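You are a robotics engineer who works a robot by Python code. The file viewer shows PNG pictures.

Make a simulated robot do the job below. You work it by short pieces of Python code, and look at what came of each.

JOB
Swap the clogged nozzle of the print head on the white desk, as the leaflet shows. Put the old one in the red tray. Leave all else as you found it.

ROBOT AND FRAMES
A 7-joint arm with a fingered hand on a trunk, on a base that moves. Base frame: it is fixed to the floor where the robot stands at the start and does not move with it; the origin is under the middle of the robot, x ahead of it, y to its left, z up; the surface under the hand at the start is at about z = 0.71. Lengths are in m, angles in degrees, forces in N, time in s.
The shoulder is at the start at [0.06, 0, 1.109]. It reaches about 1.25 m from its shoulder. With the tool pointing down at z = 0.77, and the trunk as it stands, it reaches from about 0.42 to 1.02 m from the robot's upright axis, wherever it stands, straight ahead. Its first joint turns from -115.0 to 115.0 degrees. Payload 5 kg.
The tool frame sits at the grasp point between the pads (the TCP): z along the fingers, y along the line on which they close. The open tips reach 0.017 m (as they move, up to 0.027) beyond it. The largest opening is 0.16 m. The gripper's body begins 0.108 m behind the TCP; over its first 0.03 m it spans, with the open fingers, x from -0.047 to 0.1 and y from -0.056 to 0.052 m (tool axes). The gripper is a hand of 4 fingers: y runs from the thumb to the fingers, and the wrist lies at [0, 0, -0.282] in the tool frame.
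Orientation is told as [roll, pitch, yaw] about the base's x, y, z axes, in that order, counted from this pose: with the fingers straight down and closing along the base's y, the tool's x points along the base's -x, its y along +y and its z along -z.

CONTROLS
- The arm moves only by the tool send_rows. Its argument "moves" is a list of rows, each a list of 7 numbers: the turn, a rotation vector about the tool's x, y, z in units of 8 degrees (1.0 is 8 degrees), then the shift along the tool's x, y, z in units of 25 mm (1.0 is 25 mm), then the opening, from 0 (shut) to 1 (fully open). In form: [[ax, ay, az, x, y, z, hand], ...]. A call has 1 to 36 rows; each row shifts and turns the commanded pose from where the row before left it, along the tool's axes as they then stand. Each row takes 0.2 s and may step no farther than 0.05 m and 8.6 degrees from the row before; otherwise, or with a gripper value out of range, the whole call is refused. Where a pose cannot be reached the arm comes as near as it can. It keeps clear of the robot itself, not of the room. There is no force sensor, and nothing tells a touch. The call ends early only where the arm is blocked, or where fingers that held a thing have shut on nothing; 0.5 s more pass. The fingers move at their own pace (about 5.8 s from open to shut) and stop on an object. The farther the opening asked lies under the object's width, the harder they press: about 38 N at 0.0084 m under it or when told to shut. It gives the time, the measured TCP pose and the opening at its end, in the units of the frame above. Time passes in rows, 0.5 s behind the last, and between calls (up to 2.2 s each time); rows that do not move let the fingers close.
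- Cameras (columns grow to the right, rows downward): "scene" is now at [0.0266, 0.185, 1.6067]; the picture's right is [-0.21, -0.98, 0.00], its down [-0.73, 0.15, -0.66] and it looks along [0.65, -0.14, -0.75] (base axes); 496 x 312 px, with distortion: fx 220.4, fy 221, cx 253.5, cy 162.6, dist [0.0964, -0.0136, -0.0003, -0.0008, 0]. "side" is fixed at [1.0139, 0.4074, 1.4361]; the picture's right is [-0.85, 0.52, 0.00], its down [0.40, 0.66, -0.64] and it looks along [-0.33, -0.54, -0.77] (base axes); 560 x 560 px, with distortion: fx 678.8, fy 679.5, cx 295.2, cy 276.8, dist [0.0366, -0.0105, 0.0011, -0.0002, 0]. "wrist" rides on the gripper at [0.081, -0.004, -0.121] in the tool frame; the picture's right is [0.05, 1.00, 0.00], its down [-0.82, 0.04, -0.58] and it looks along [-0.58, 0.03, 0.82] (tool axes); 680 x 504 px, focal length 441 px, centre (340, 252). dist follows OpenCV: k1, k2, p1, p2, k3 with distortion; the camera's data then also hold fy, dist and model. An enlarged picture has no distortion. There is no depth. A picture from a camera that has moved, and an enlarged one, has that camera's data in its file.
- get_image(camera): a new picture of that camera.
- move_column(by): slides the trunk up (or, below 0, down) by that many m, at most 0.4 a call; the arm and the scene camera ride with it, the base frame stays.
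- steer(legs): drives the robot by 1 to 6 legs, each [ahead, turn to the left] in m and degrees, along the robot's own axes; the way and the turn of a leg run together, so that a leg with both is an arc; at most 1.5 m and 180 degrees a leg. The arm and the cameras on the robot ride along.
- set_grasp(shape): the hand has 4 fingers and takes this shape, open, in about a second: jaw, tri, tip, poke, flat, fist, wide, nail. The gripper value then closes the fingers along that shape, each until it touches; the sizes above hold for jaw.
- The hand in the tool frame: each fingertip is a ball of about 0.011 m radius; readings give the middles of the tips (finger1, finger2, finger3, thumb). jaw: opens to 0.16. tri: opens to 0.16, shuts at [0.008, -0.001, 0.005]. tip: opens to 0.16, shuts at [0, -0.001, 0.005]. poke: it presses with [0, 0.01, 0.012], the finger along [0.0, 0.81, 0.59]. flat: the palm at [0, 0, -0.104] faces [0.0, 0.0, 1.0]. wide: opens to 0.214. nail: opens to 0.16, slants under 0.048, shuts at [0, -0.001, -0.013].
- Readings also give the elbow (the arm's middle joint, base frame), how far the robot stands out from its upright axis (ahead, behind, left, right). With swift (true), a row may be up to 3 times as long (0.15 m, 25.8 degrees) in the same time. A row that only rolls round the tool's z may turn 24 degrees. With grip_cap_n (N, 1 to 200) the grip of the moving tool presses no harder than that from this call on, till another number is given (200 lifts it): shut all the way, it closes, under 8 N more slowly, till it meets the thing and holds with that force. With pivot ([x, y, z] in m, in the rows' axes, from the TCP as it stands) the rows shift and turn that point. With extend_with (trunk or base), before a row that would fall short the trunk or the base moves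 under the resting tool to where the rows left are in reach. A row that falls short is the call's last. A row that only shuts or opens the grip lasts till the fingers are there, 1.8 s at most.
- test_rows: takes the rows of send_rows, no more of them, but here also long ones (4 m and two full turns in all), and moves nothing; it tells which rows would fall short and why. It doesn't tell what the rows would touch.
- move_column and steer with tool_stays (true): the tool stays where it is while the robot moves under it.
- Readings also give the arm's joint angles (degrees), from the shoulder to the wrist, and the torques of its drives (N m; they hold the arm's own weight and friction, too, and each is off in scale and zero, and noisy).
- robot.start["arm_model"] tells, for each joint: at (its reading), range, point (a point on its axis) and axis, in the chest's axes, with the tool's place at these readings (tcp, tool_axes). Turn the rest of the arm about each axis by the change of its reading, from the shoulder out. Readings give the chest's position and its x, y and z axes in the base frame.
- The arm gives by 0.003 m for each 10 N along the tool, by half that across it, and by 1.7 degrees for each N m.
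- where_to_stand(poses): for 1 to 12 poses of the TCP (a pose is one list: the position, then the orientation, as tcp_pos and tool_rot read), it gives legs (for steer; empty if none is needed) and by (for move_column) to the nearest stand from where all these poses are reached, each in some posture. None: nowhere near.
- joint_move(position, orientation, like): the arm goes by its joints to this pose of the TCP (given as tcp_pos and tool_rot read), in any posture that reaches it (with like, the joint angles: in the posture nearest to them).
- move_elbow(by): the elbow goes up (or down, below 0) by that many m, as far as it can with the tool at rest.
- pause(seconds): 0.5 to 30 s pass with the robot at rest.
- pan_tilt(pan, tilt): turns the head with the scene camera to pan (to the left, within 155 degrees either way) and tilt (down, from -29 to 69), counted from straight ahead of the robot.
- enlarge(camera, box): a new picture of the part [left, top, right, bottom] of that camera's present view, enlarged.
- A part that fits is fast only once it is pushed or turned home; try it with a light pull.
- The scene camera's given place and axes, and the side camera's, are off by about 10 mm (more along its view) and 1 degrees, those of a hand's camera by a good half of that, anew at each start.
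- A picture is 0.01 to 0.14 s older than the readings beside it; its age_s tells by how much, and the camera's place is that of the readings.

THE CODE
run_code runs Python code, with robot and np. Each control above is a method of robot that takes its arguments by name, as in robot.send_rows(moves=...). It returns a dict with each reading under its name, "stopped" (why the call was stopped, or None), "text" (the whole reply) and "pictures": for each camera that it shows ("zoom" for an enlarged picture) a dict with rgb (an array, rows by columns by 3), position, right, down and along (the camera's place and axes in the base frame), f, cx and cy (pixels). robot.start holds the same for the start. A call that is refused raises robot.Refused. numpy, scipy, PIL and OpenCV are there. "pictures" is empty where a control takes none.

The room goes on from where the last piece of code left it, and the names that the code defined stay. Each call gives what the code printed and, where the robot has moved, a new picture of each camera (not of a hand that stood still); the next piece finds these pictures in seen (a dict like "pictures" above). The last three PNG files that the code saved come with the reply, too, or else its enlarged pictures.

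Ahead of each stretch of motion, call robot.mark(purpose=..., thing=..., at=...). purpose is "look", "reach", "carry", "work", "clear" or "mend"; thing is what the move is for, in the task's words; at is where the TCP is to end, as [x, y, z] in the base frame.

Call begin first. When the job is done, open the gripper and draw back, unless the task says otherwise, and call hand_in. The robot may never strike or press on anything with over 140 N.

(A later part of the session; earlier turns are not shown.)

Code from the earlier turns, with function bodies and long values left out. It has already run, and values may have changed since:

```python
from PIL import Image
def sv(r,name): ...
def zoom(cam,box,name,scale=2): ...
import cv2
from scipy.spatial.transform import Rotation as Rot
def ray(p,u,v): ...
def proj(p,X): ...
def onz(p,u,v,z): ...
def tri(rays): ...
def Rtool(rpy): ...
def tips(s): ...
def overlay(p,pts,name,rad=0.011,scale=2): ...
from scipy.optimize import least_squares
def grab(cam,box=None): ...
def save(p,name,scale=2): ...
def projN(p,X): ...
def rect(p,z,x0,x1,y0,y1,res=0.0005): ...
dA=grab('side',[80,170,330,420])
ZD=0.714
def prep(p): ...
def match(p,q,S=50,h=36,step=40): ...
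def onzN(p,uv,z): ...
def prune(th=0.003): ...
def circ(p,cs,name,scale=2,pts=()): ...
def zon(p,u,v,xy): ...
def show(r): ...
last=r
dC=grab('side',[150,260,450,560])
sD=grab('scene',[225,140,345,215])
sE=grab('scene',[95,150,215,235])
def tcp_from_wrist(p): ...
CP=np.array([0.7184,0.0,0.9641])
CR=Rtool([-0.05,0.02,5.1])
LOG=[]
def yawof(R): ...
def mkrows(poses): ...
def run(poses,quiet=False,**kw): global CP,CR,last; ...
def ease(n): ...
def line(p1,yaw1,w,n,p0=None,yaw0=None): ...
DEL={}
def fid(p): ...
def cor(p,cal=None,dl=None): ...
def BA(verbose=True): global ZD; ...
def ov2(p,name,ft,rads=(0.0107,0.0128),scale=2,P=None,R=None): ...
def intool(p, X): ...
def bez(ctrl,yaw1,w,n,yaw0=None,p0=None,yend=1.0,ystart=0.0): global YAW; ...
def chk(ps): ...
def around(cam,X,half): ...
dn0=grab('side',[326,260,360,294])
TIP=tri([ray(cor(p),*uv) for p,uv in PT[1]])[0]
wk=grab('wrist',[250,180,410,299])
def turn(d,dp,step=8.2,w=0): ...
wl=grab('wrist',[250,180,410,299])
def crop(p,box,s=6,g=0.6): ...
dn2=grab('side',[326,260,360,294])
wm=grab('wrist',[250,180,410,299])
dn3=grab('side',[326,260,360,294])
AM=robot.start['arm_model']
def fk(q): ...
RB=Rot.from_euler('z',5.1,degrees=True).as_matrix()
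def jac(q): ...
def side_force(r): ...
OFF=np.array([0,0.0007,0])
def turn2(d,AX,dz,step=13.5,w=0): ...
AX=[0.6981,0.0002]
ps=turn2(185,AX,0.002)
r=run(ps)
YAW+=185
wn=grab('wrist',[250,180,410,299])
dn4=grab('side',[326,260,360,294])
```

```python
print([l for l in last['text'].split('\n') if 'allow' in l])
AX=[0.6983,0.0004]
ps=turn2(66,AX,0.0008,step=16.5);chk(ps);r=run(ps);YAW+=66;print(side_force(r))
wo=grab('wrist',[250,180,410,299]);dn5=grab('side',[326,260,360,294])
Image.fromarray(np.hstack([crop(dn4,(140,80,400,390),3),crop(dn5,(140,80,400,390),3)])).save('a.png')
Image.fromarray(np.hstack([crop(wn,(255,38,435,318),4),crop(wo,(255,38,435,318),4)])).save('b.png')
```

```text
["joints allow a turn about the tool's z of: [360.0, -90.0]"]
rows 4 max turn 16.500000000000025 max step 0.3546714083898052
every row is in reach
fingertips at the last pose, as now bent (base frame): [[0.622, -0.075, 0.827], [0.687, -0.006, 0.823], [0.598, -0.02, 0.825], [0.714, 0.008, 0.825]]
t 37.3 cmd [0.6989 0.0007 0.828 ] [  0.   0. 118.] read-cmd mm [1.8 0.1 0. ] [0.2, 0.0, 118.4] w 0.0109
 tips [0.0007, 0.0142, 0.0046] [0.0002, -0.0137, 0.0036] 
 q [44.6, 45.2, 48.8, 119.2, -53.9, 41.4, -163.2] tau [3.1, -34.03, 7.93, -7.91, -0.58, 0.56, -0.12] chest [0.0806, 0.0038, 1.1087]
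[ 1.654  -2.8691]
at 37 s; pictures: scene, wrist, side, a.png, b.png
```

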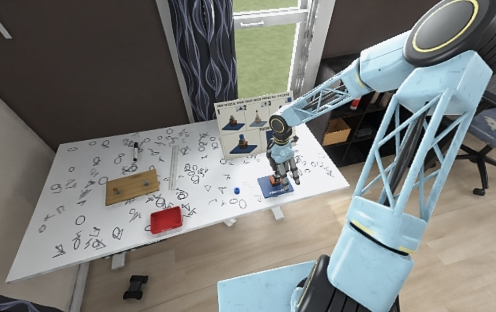

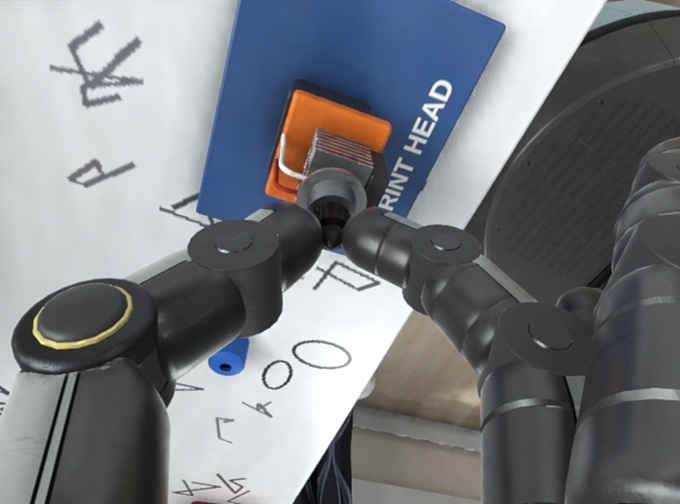

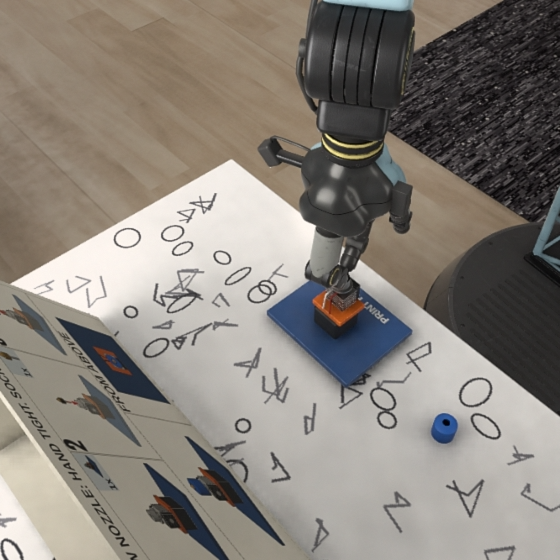

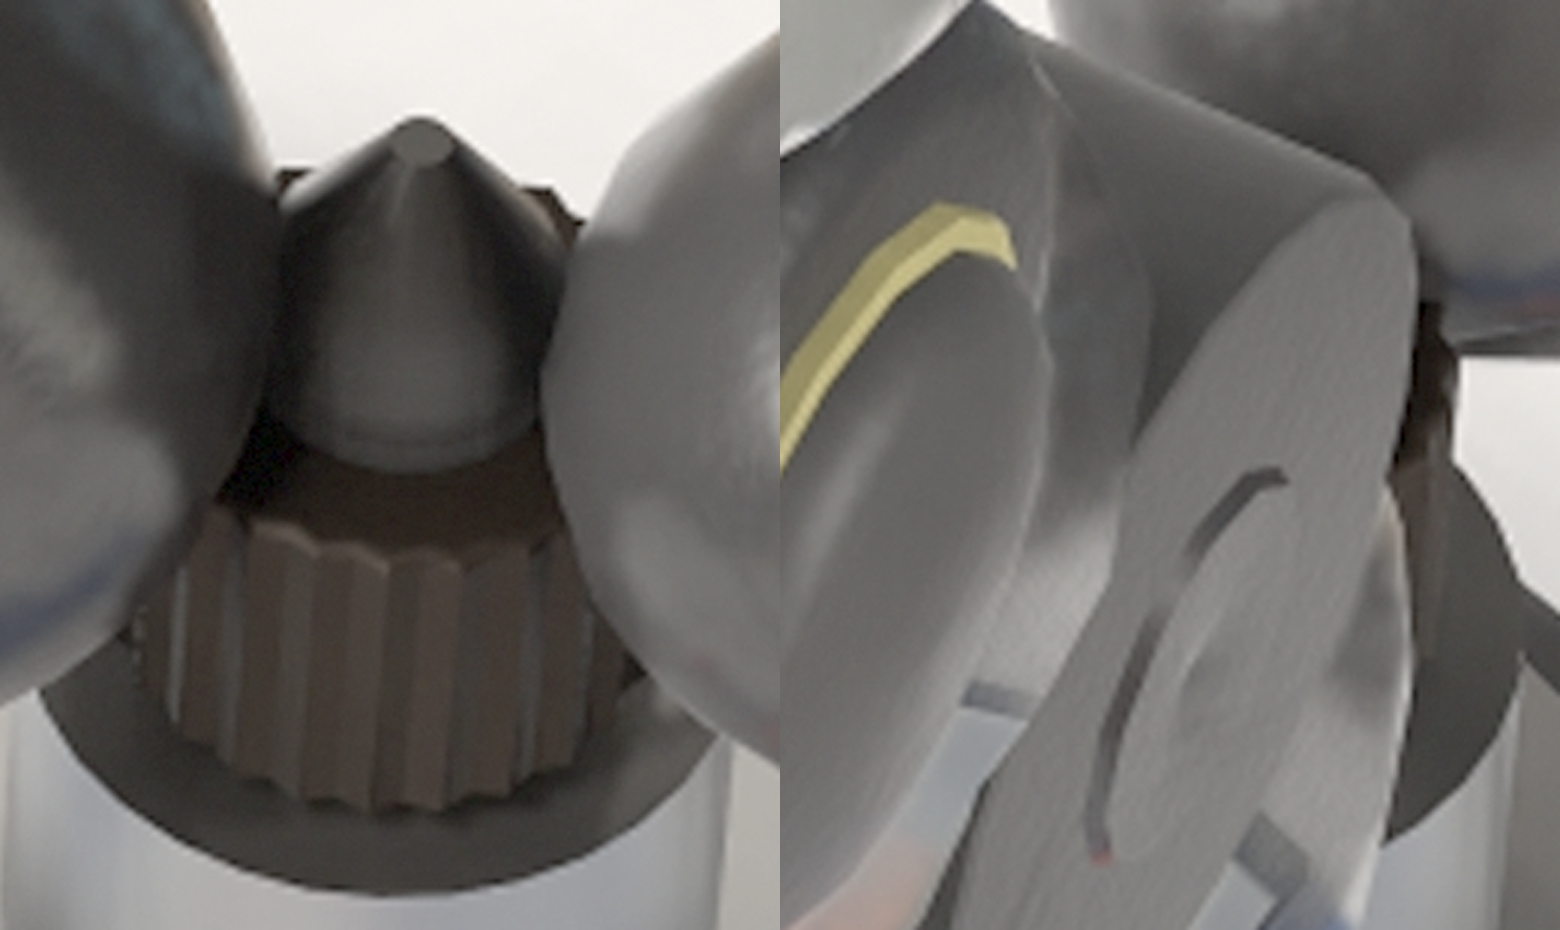

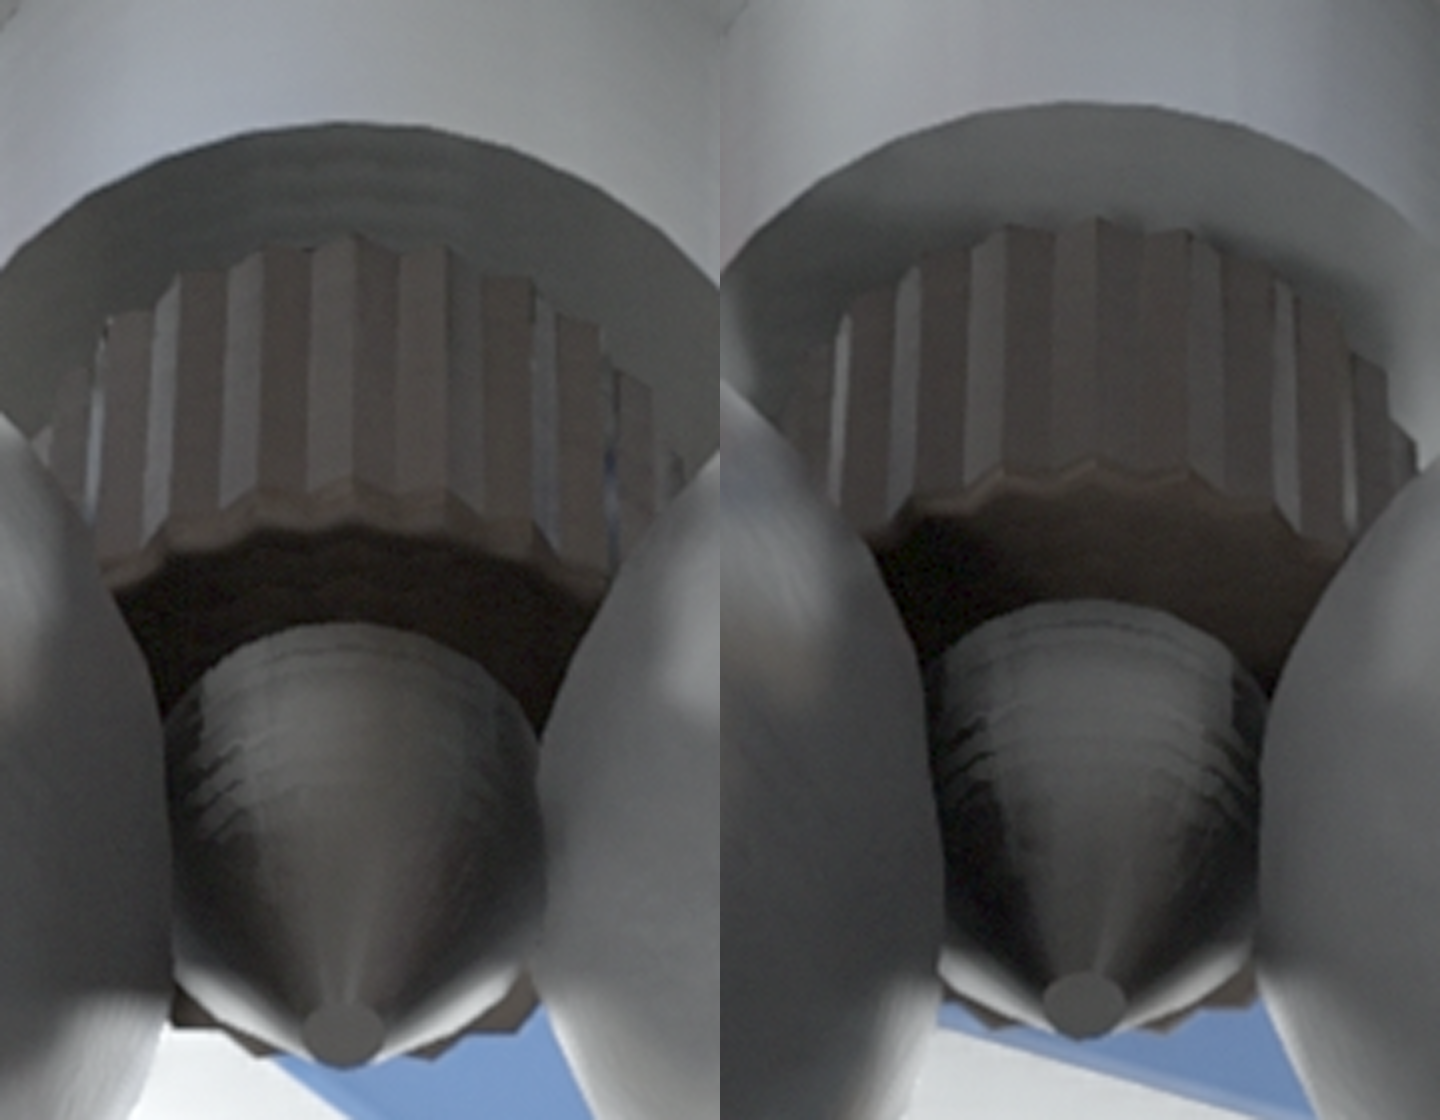

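```python
robot.mark(purpose='reach',thing='clogged nozzle: wind the wrist back for a new grip',at=[0.6988,0.0008,0.8245])
def spin(d,p1,w,step=21):
    n=int(np.ceil(abs(d)/step))+1
    inc=np.ones(n);inc[0]=inc[-1]=0.5;t=np.cumsum(inc)/inc.sum()
    return [(CP+(np.array(p1)-CP)*s,Rtool([0,0,YAW+d*s]),w) for s in t]
ps=[(CP.copy(),CR,0.027)]+spin(-401,[0.6988,0.0008,0.8243],0.027)
r=run(ps);YAW-=401
wp=grab('wrist',[250,180,410,299]);dn6=grab('side',[326,260,360,294]);save(wp,'b.png',2)
Image.fromarray(np.hstack([crop(dn0,(140,80,400,390),3),crop(dn6,(140,80,400,390),3)])).save('a.png')
```

```text
t 43.2 cmd [0.6988 0.0008 0.8243] [ 0.  0. 77.] read-cmd mm [ 3.  -0.9 -1. ] [0.0, -0.1, 76.8] w 0.0274
 tips [0.0, 0.0239, 0.0064] [0.0001, -0.0256, 0.004] 
 q [-31.1, 44.4, -46.5, 119.3, 52.9, 39.7, 146.9] tau [2.04, -35.11, -7.59, -6.57, -0.05, 0.4, -0.26] chest [0.0809, 0.0036, 1.1085]
at 43 s; pictures: scene, wrist, side, b.png, a.png
```

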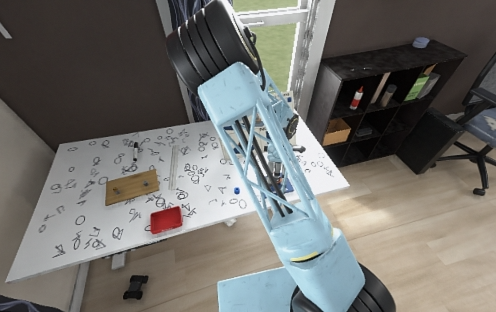

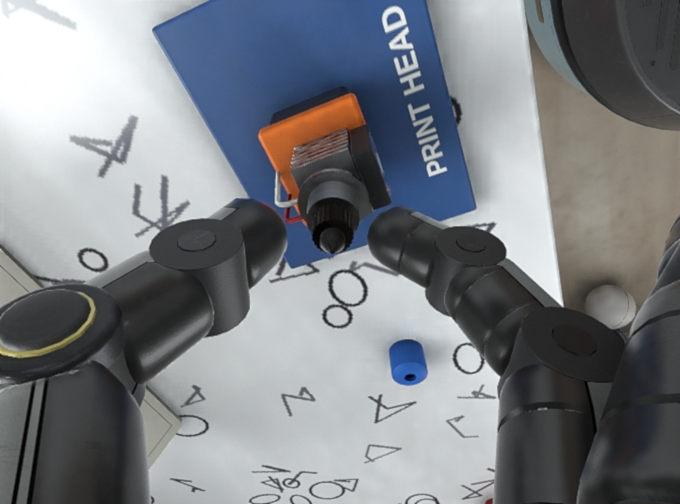

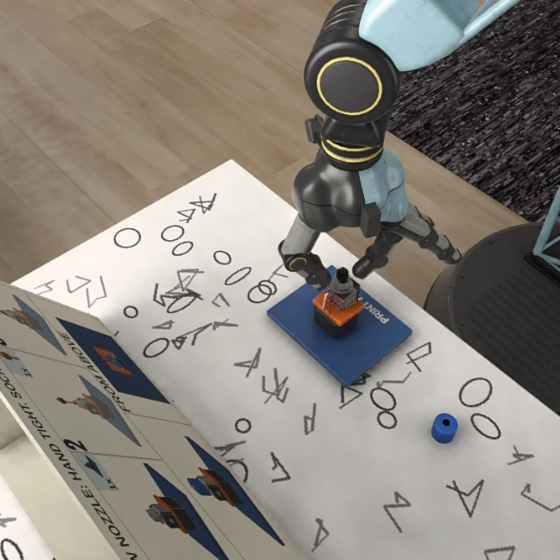

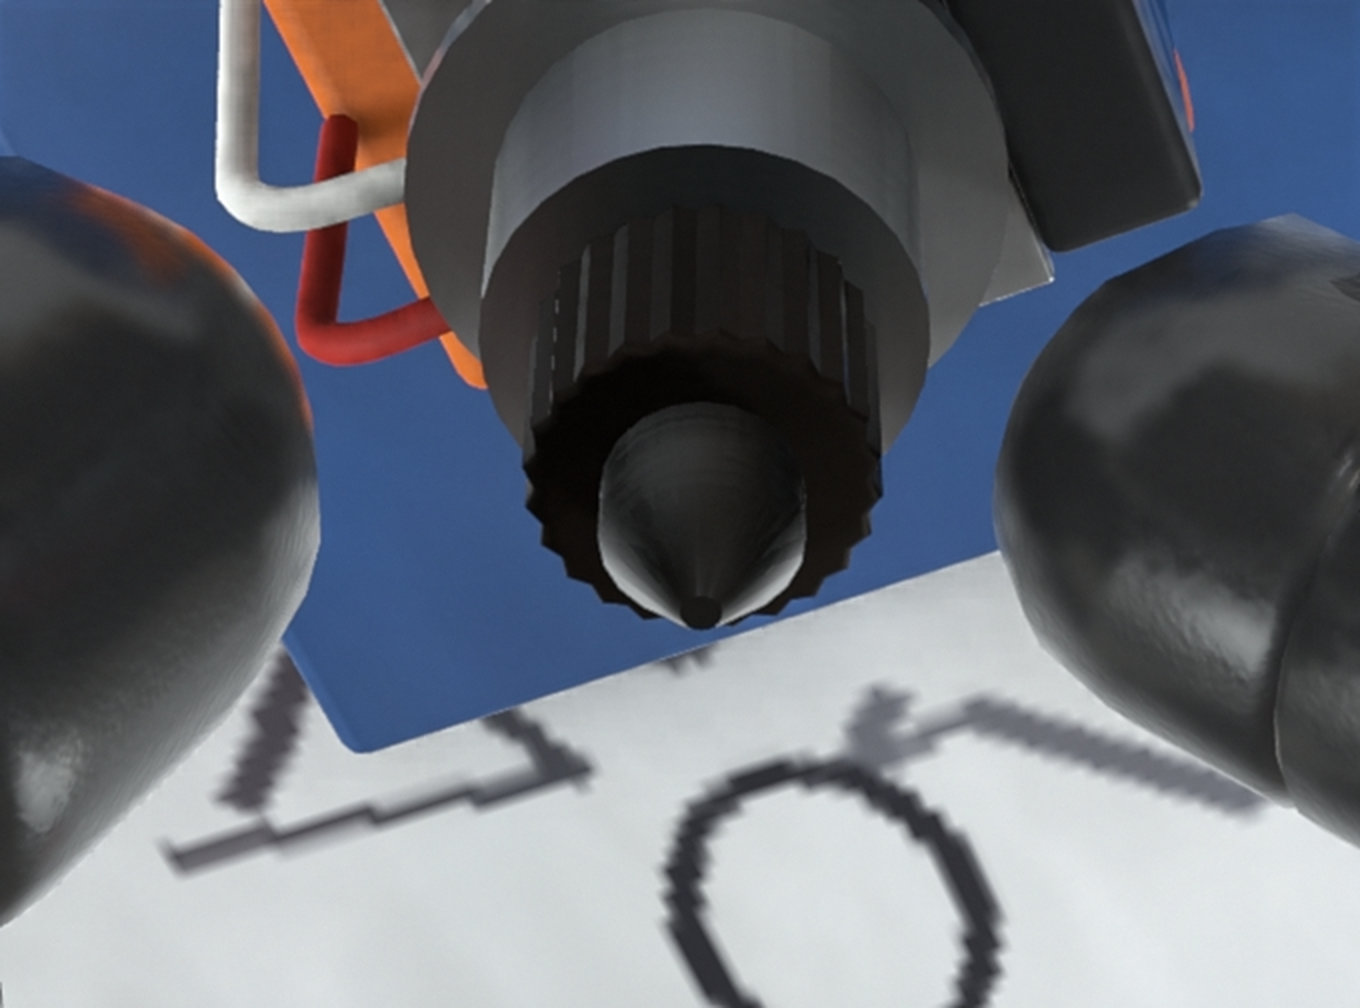

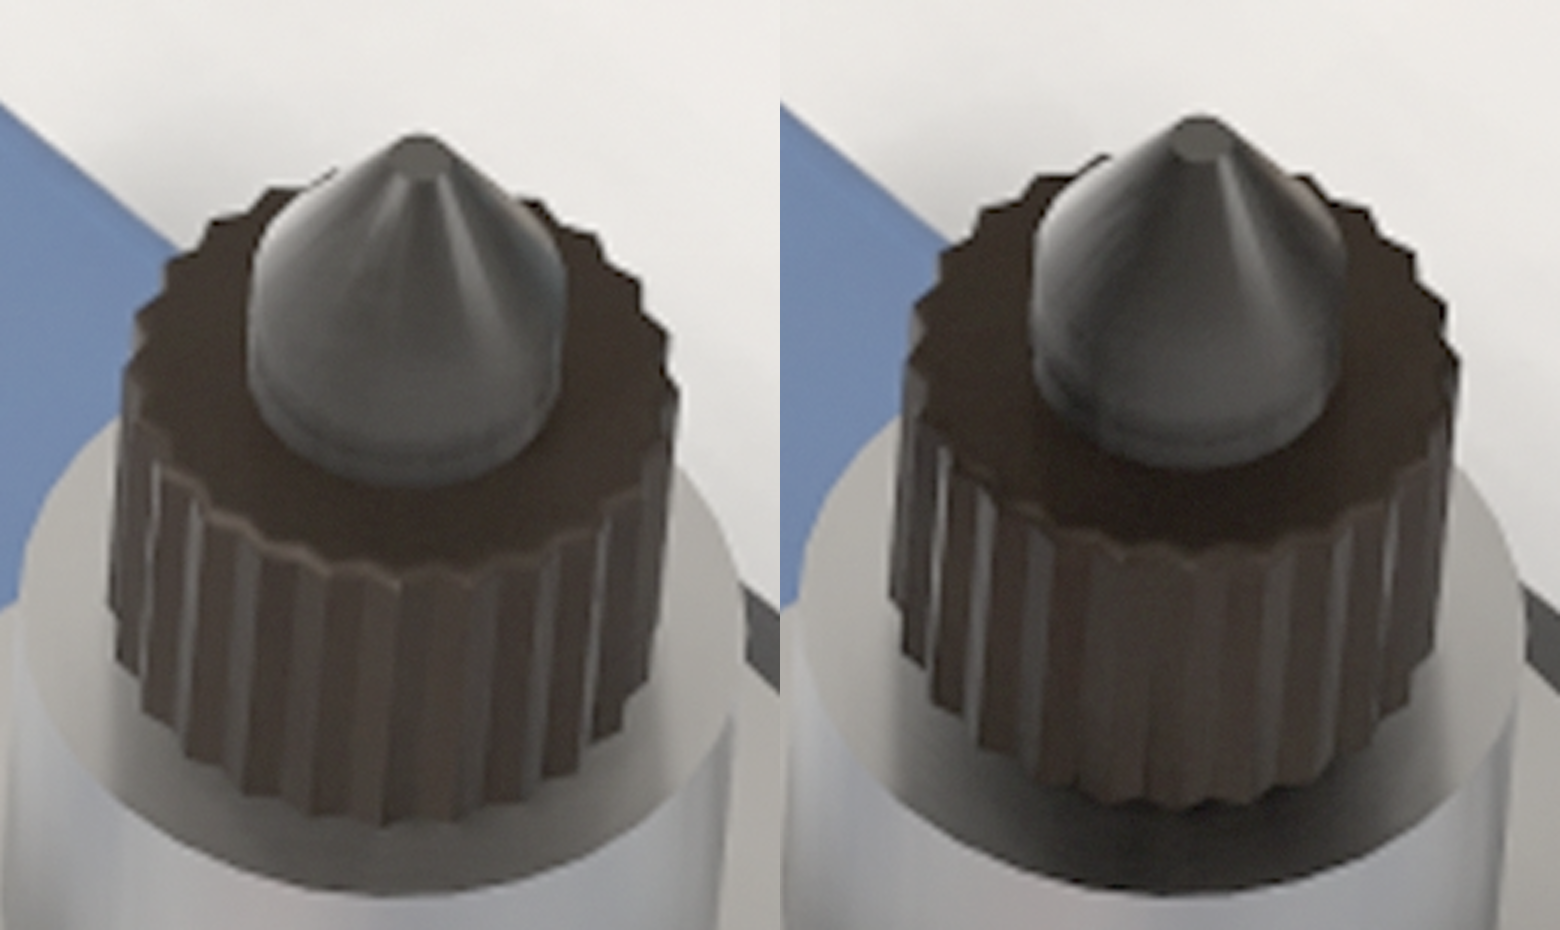

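```python
REF=[dA,dC,sD,sE]
def locate(W,extra=(),refs=None,verbose=True):
    # fit only this frame's pose to the desk pattern (and known points)
    ms=[match(W,q) for q in (refs or REF)];uv=[];XX=[]
    for p,q,m in ms:
        if len(m): uv.append(m[:,:2]);XX.append(onzN(cor(q),m[:,2:],ZD))
    uv=np.vstack(uv);XX=np.vstack(XX);f=fid(W)
    def res(d):
        q=cor(W,None,{f:d});r=[(onzN(q,uv,ZD)-XX)[:,:2].ravel()/0.0002/max(1,np.sqrt(len(uv)/20))]
        for p,X,u in extra:
            o,dd=ray(cor(p,None,{fid(p):d}),*u);r.append(np.cross(np.array(X)-o,dd)/0.0001)
        return np.concatenate(r+[d/np.r_[[0.001]*3,[0.001]*3]])
    s=least_squares(res,np.zeros(6),loss='cauchy',x_scale=0.001);DEL[f]=s.x
    a=intool(W,TIP)
    if verbose: print('n',len(uv),'TIP in tool mm',(a[0]*1e3).round(2),'true',a[1],'true-cmd mm',((a[1]-CP)*1e3).round(2),'rot',a[2].round(2))
    return a
Wp=grab('wrist');wp2=grab('wrist',[250,180,410,299]);save(wp2,'a.png',2);a=locate(Wp)
print(proj(cor(wp2),TIP+[0,0,0.0007])*2)
for l in LOG: 
    o,t=fk(l[2]['joint angles']);ax=np.array(l[2]['chest axes']);P=np.array(l[2]['chest position'])+RB@t
    print(l[2]['time_s'],((np.array(l[2]['tcp_pos'])-l[0])*1e3).round(1),((P-l[0])*1e3).round(1))
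```

```text
n 104 TIP in tool mm [ 1.14  1.42 -4.53] true [0.7    0.0007 0.8248] true-cmd mm [ 1.22 -0.15  0.52] rot [-0.15 -0.06 76.78]
[692.4399 612.6676]
5.4 [ 0.5 -0.1 -0.4] [ 0.4 -0.4 -0.7]
9.3 [ 1.2 -1.1 -0.3] [ 1.7 -1.5 -1.4]
12.1 [ 0.2 -1.  -1.2] [ 1.5 -0.6 -0.4]
15.3 [0.7 1.  0. ] [ 2.1 -0.5  0.7]
17.4 [ 1.  -0.3  0.1] [ 1.2 -0.9  0.2]
19.5 [ 1.1 -0.2 -0.1] [ 1.4 -0.3 -0.6]
24.8 [ 1.4 -0.5  0.9] [ 1.2 -0.9  0.2]
27.0 [0.8 0.1 0.2] [-0.1 -0.2  1.2]
29.1 [ 0.  -0.2  1.4] [ 0.7 -0.1  1. ]
31.9 [1.1 0.8 1.1] [ 0.  -0.6  0.9]
33.0 [-0.5 -0.  -0.7] [ 0.2 -1.3  0.8]
36.1 [ 1.6  0.1 -1.2] [2.  0.2 0.5]
37.3 [1.8 0.1 0. ] [1.7 0.5 1. ]
43.2 [ 3.  -0.9 -1. ] [ 2.8 -0.1  0.6]
at 43 s; pictures: a.png
```

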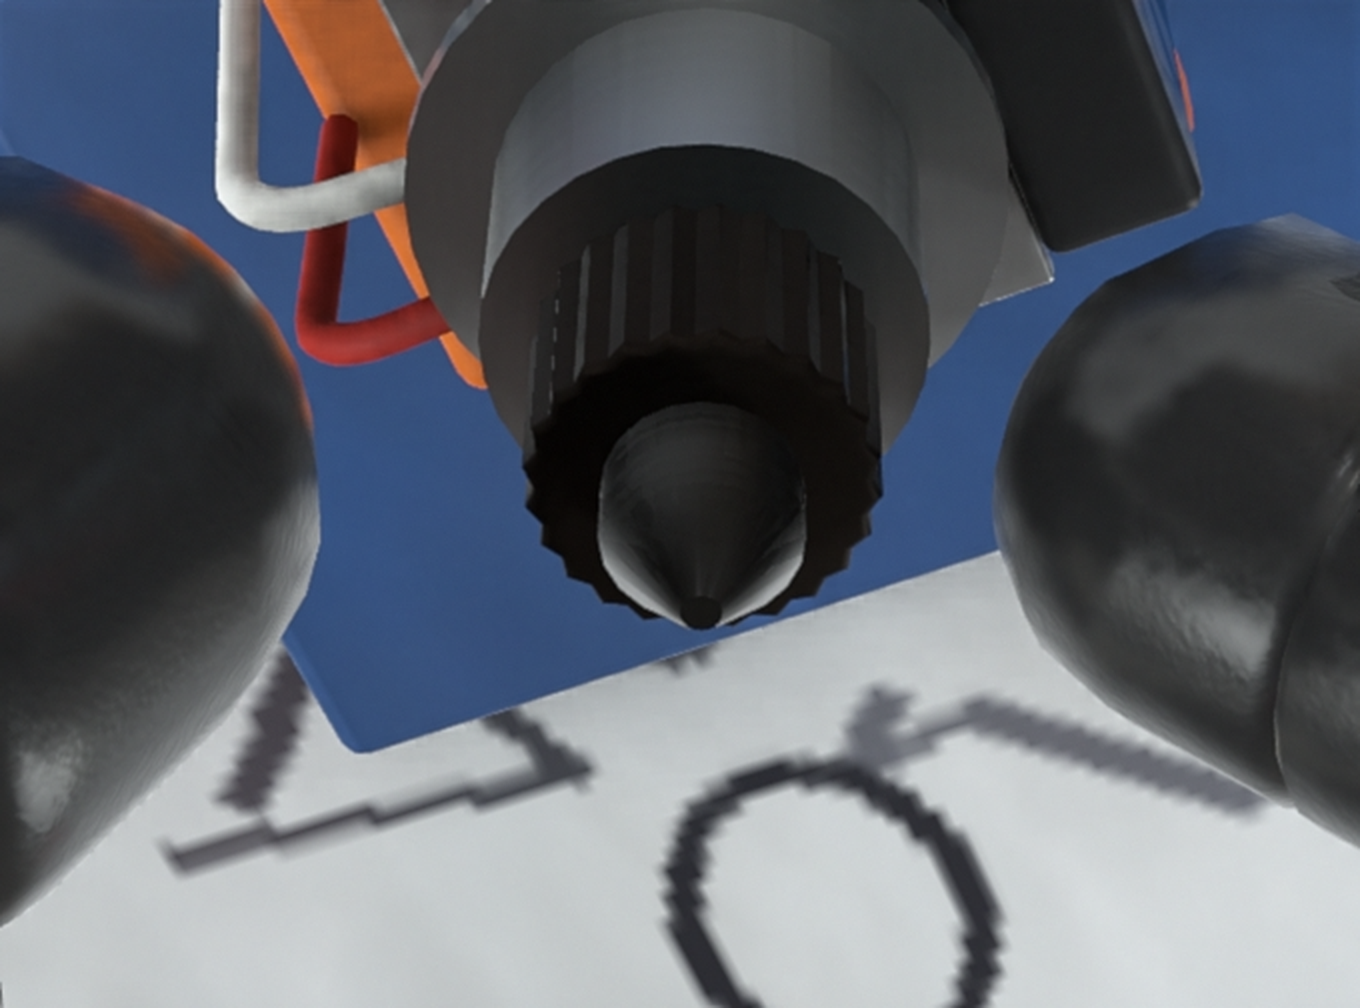

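```python
a=locate(Wp,[(wp2,TIP+[0,0,0.0007],(701/2,610/2))])
CP=a[1].copy()
OFF=np.array([0,0.0005,0]);AX=TIP[:2].copy()
G2=np.r_[AX,CP[2]]-CR@OFF
r=run([(G2,CR,0.022),(G2,CR,0)],grip_cap_n=22);print(side_force(r))
wq=grab('wrist',[250,180,410,299])
robot.mark(purpose='work',thing='clogged nozzle: unscrew it',at=(G2+[0,0,0.002]).tolist())
ps=turn2(155,AX,0.0016,step=14.1);r=run(ps);YAW+=155;print(side_force(r))
wr=grab('wrist',[250,180,410,299]);dn7=grab('side',[326,260,360,294])
Image.fromarray(np.hstack([crop(dn6,(140,80,400,390),3),crop(dn7,(140,80,400,390),3)])).save('a.png')
Image.fromarray(np.hstack([crop(wq,(255,38,435,318),4),crop(wr,(255,38,435,318),4)])).save('b.png')
a=locate(grab('wrist'))
```

```text
n 104 TIP in tool mm [ 1.19  1.59 -4.57] true [0.7002 0.0007 0.8248] true-cmd mm [ 1.4  -0.13  0.48] rot [-0.13 -0.06 76.8 ]
t 45.1 cmd [ 0.6989 -0.0002  0.8248] [ 0.  0. 77.] read-cmd mm [ 1.4  0.1 -1.6] [-0.1, -0.1, 77.1] w 0.0118
 tips [-0.0002, 0.0157, 0.0051] [-0.0002, -0.0139, 0.0041] 
 q [-31.0, 44.4, -46.3, 119.5, 53.0, 39.5, 146.5] tau [1.32, -33.9, -8.65, -5.9, -0.68, 0.9, -0.19] chest [0.0812, 0.0037, 1.1085]
[-4.1185 -1.0556]
t 47.8 cmd [0.698  0.0002 0.8264] [   0.    0. -128.] read-cmd mm [ 0.6 -0.1 -3.1] [0.0, 0.2, -127.4] w 0.0111
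 tips [-0.0002, 0.0157, 0.0051] [-0.0002, -0.0139, 0.0041] 
 q [-2.0, 34.2, -9.7, 119.8, 12.4, 26.8, 25.3] tau [1.79, -38.2, -0.64, -11.3, 0.03, -0.67, -0.25] chest [0.0808, 0.0034, 1.1085]
[ 3.4919 -0.7055]
n 34 TIP in tool mm [ 0.52  0.95 -5.27] true [0.6973 0.0001 0.8241] true-cmd mm [-0.67 -0.12 -2.31] rot [  -0.06    0.27 -127.56]
at 48 s; pictures: scene, wrist, side, a.png, b.png
```

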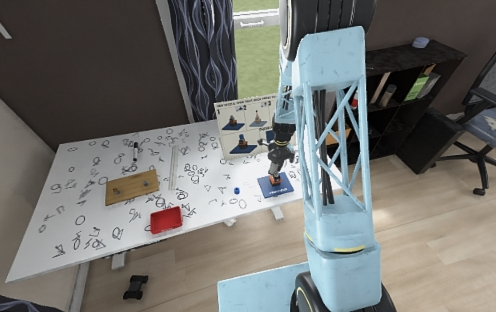

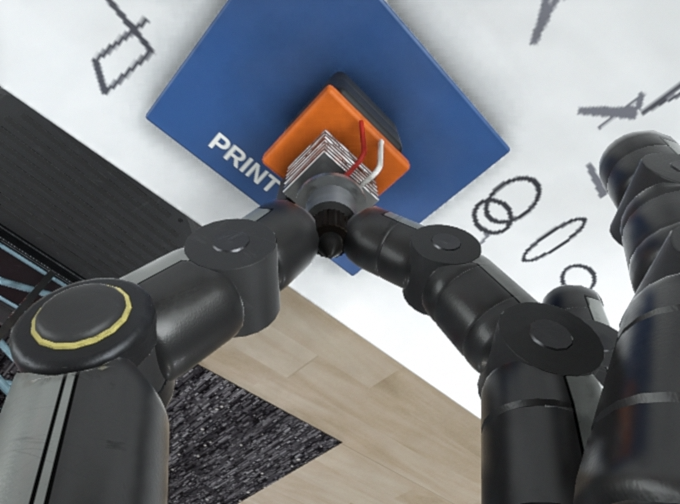

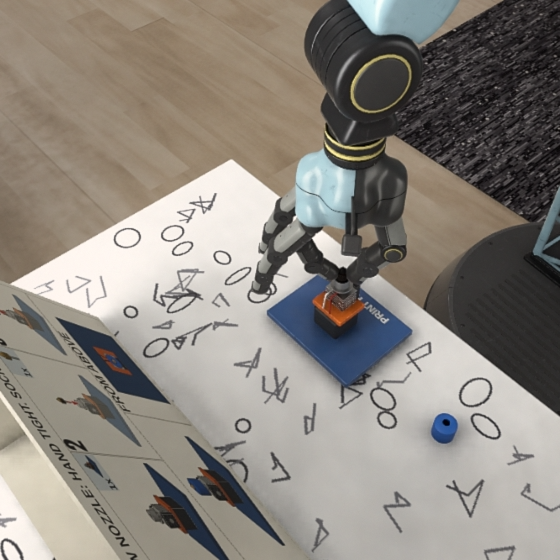

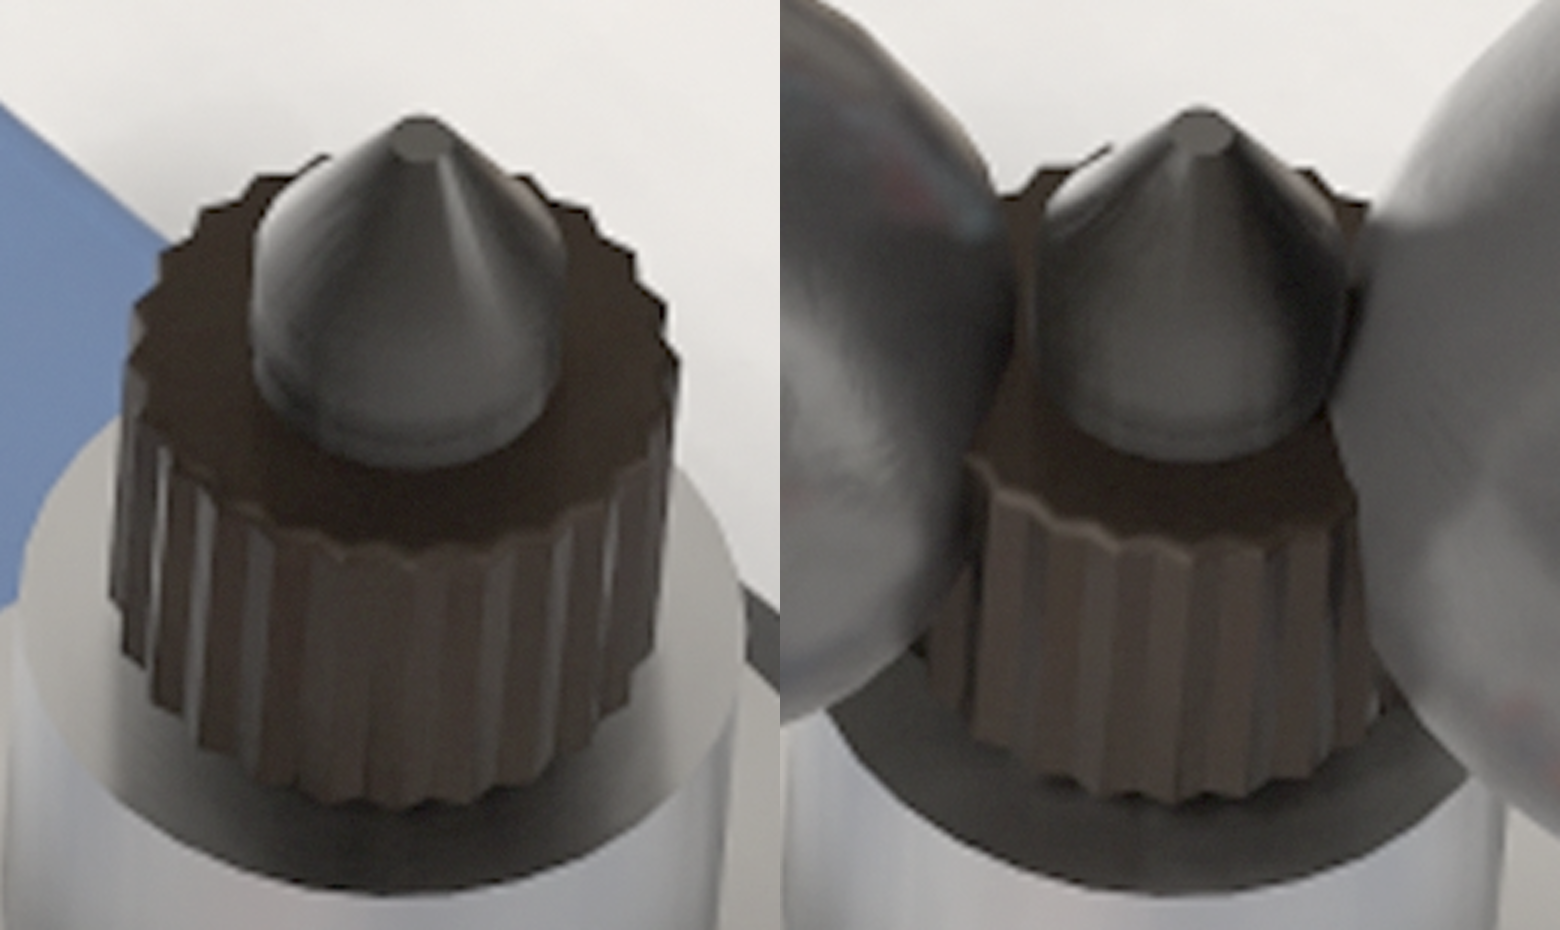

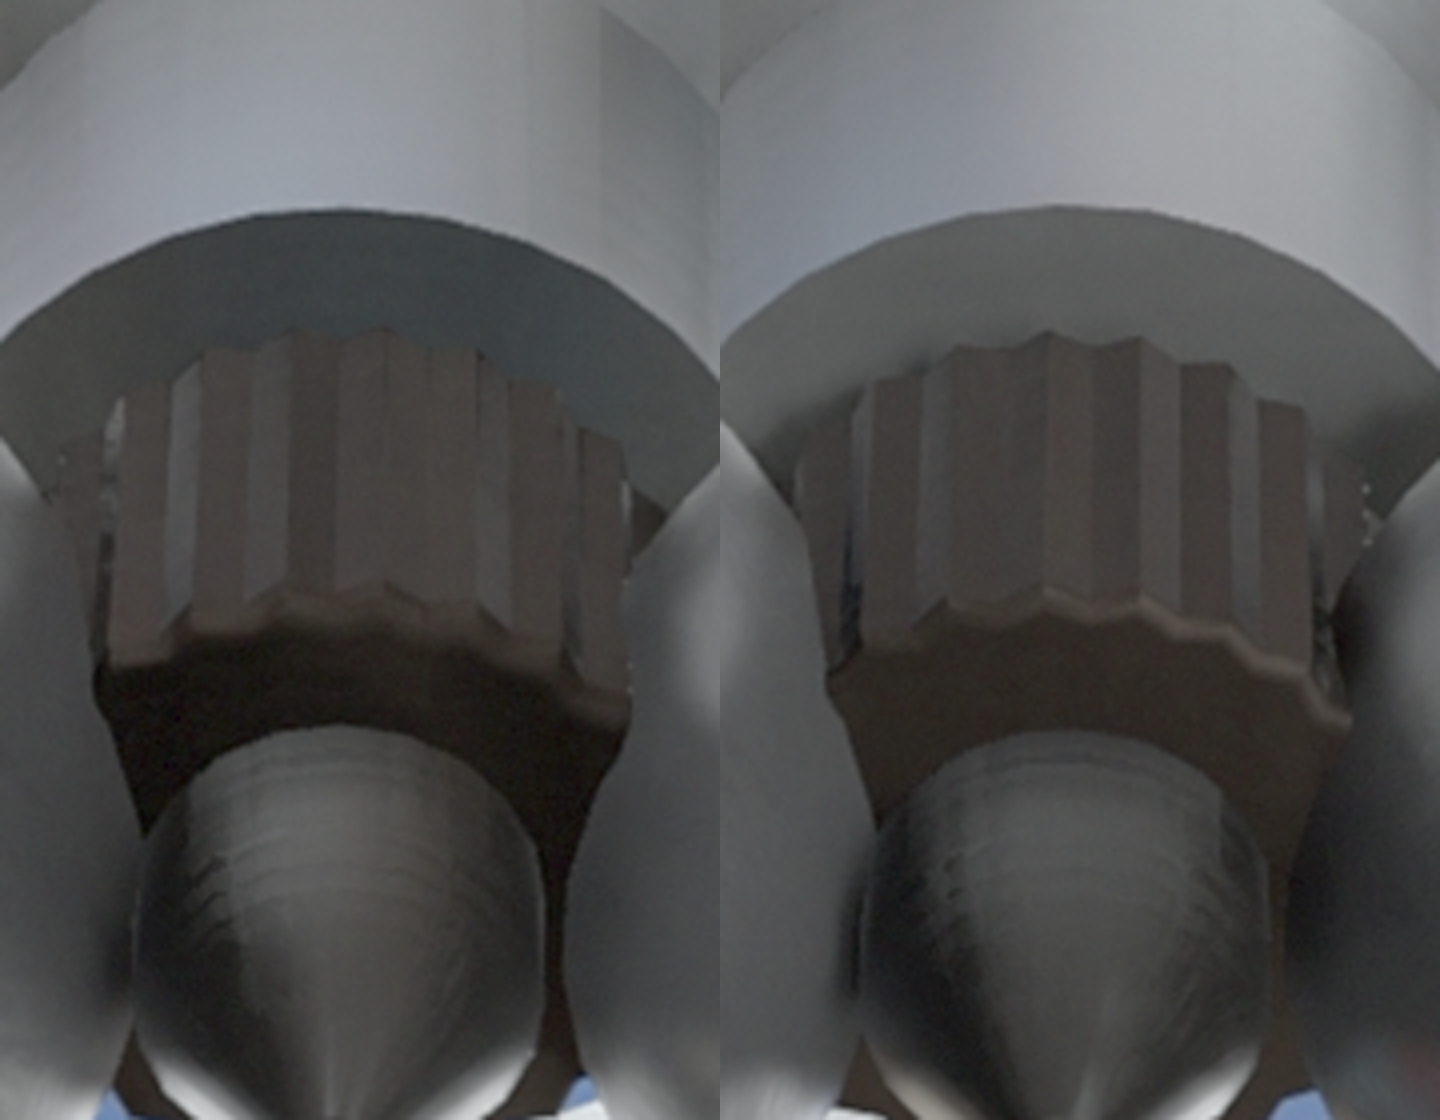

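```python
ps=turn2(180,AX,0.0008,step=15);r=run(ps);YAW+=180;print(side_force(r))
ws=grab('wrist',[250,180,410,299]);dn8=grab('side',[326,260,360,294])
Image.fromarray(np.hstack([crop(dn7,(140,60,400,390),3),crop(dn8,(140,60,400,390),3)])).save('a.png')
Image.fromarray(np.hstack([crop(wr,(255,58,435,338),3),crop(ws,(255,58,435,338),3)])).save('b.png')
a=locate(grab('wrist'))
```

```text
t 50.7 cmd [ 0.6988 -0.0004  0.8272] [ 0.  0. 52.] read-cmd mm [ 1.2  0.2 -3.7] [-0.1, 0.0, 52.2] w 0.0104
 tips [-0.0002, 0.0157, 0.0051] [-0.0002, -0.0139, 0.0041] 
 q [33.9, 38.9, 34.0, 119.7, -40.2, 33.0, -108.1] tau [0.2, -36.67, 8.75, -8.23, 0.57, 0.94, -0.16] chest [0.0814, 0.0038, 1.1085]
[-3.8714  1.8293]
n 65 TIP in tool mm [-0.    0.58 -4.19] true [ 0.6988 -0.0005  0.8252] true-cmd mm [ 0.07 -0.06 -2.03] rot [-0.23  0.03 52.2 ]
at 51 s; pictures: scene, wrist, side, a.png, b.png
```

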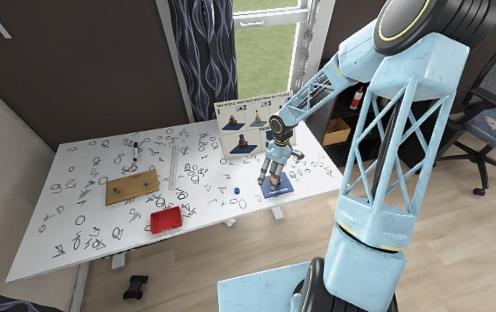

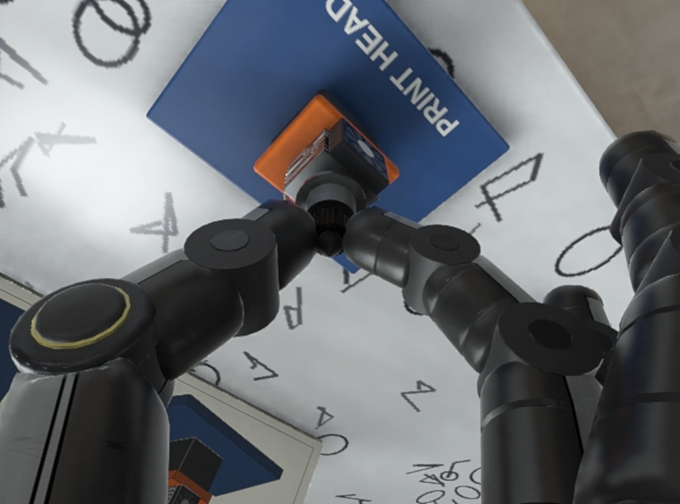

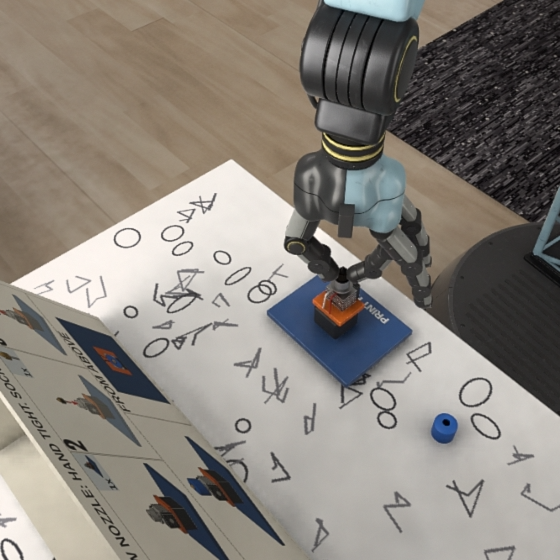

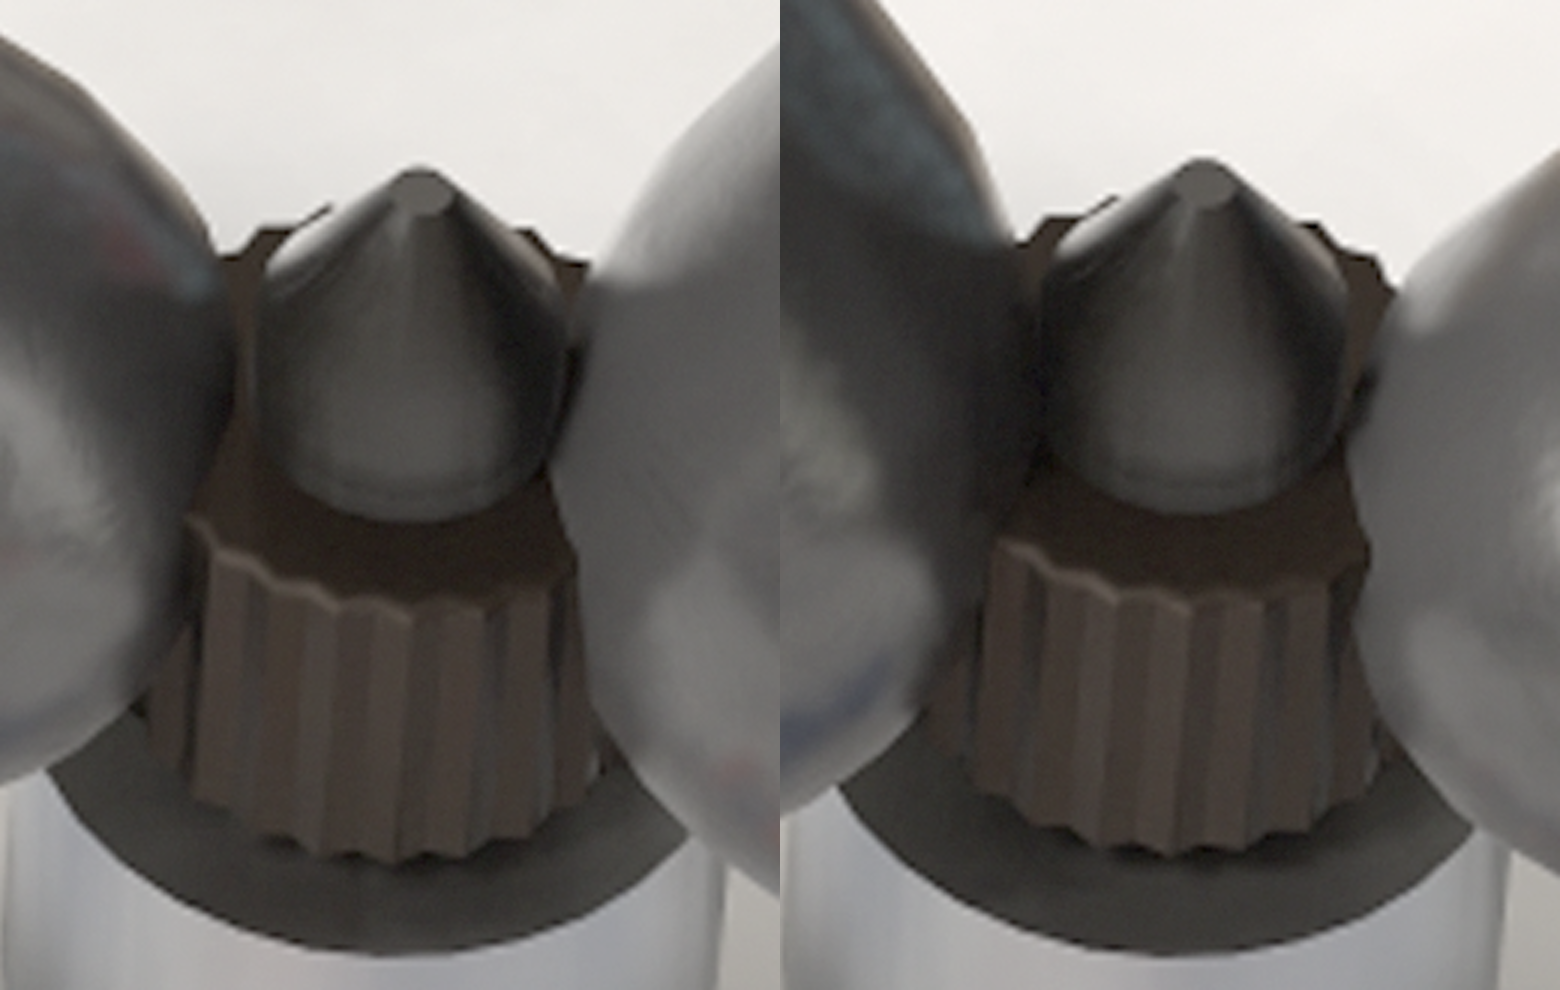

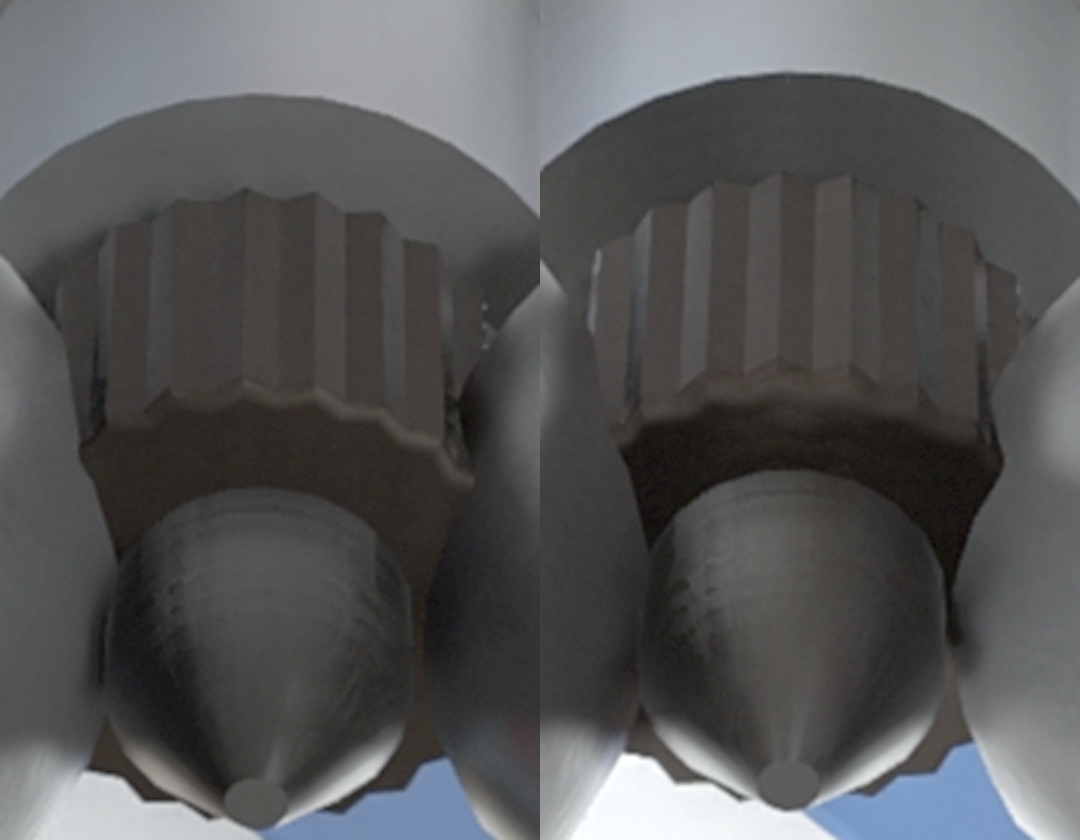

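```python
ps=turn2(68,AX,0.0012,step=17);r=run(ps);YAW+=68;print(side_force(r))
wt=grab('wrist',[250,180,410,299])
Image.fromarray(np.hstack([crop(ws,(255,48,435,338),3),crop(wt,(255,48,435,338),3)])).save('b.png')
a=locate(grab('wrist'))
```

```text
t 51.9 cmd [0.6988 0.0001 0.8284] [  0.   0. 120.] read-cmd mm [ 1.1  0.8 -3. ] [0.1, -0.1, 120.7] w 0.0103
 tips [-0.0002, 0.0157, 0.0051] [0.0004, -0.0158, 0.0037] 
 q [44.8, 45.4, 48.8, 119.6, -54.7, 40.9, -164.7] tau [2.84, -37.75, 11.08, -8.26, -0.09, 1.48, -0.19] chest [0.0814, 0.0038, 1.1085]
[-2.4964 -3.247 ]
n 55 TIP in tool mm [-0.2   0.15 -3.34] true [ 0.6986 -0.0002  0.826 ] true-cmd mm [-0.19 -0.34 -2.38] rot [ -0.18   0.06 120.48]
at 52 s; pictures: scene, wrist, side, b.png
```

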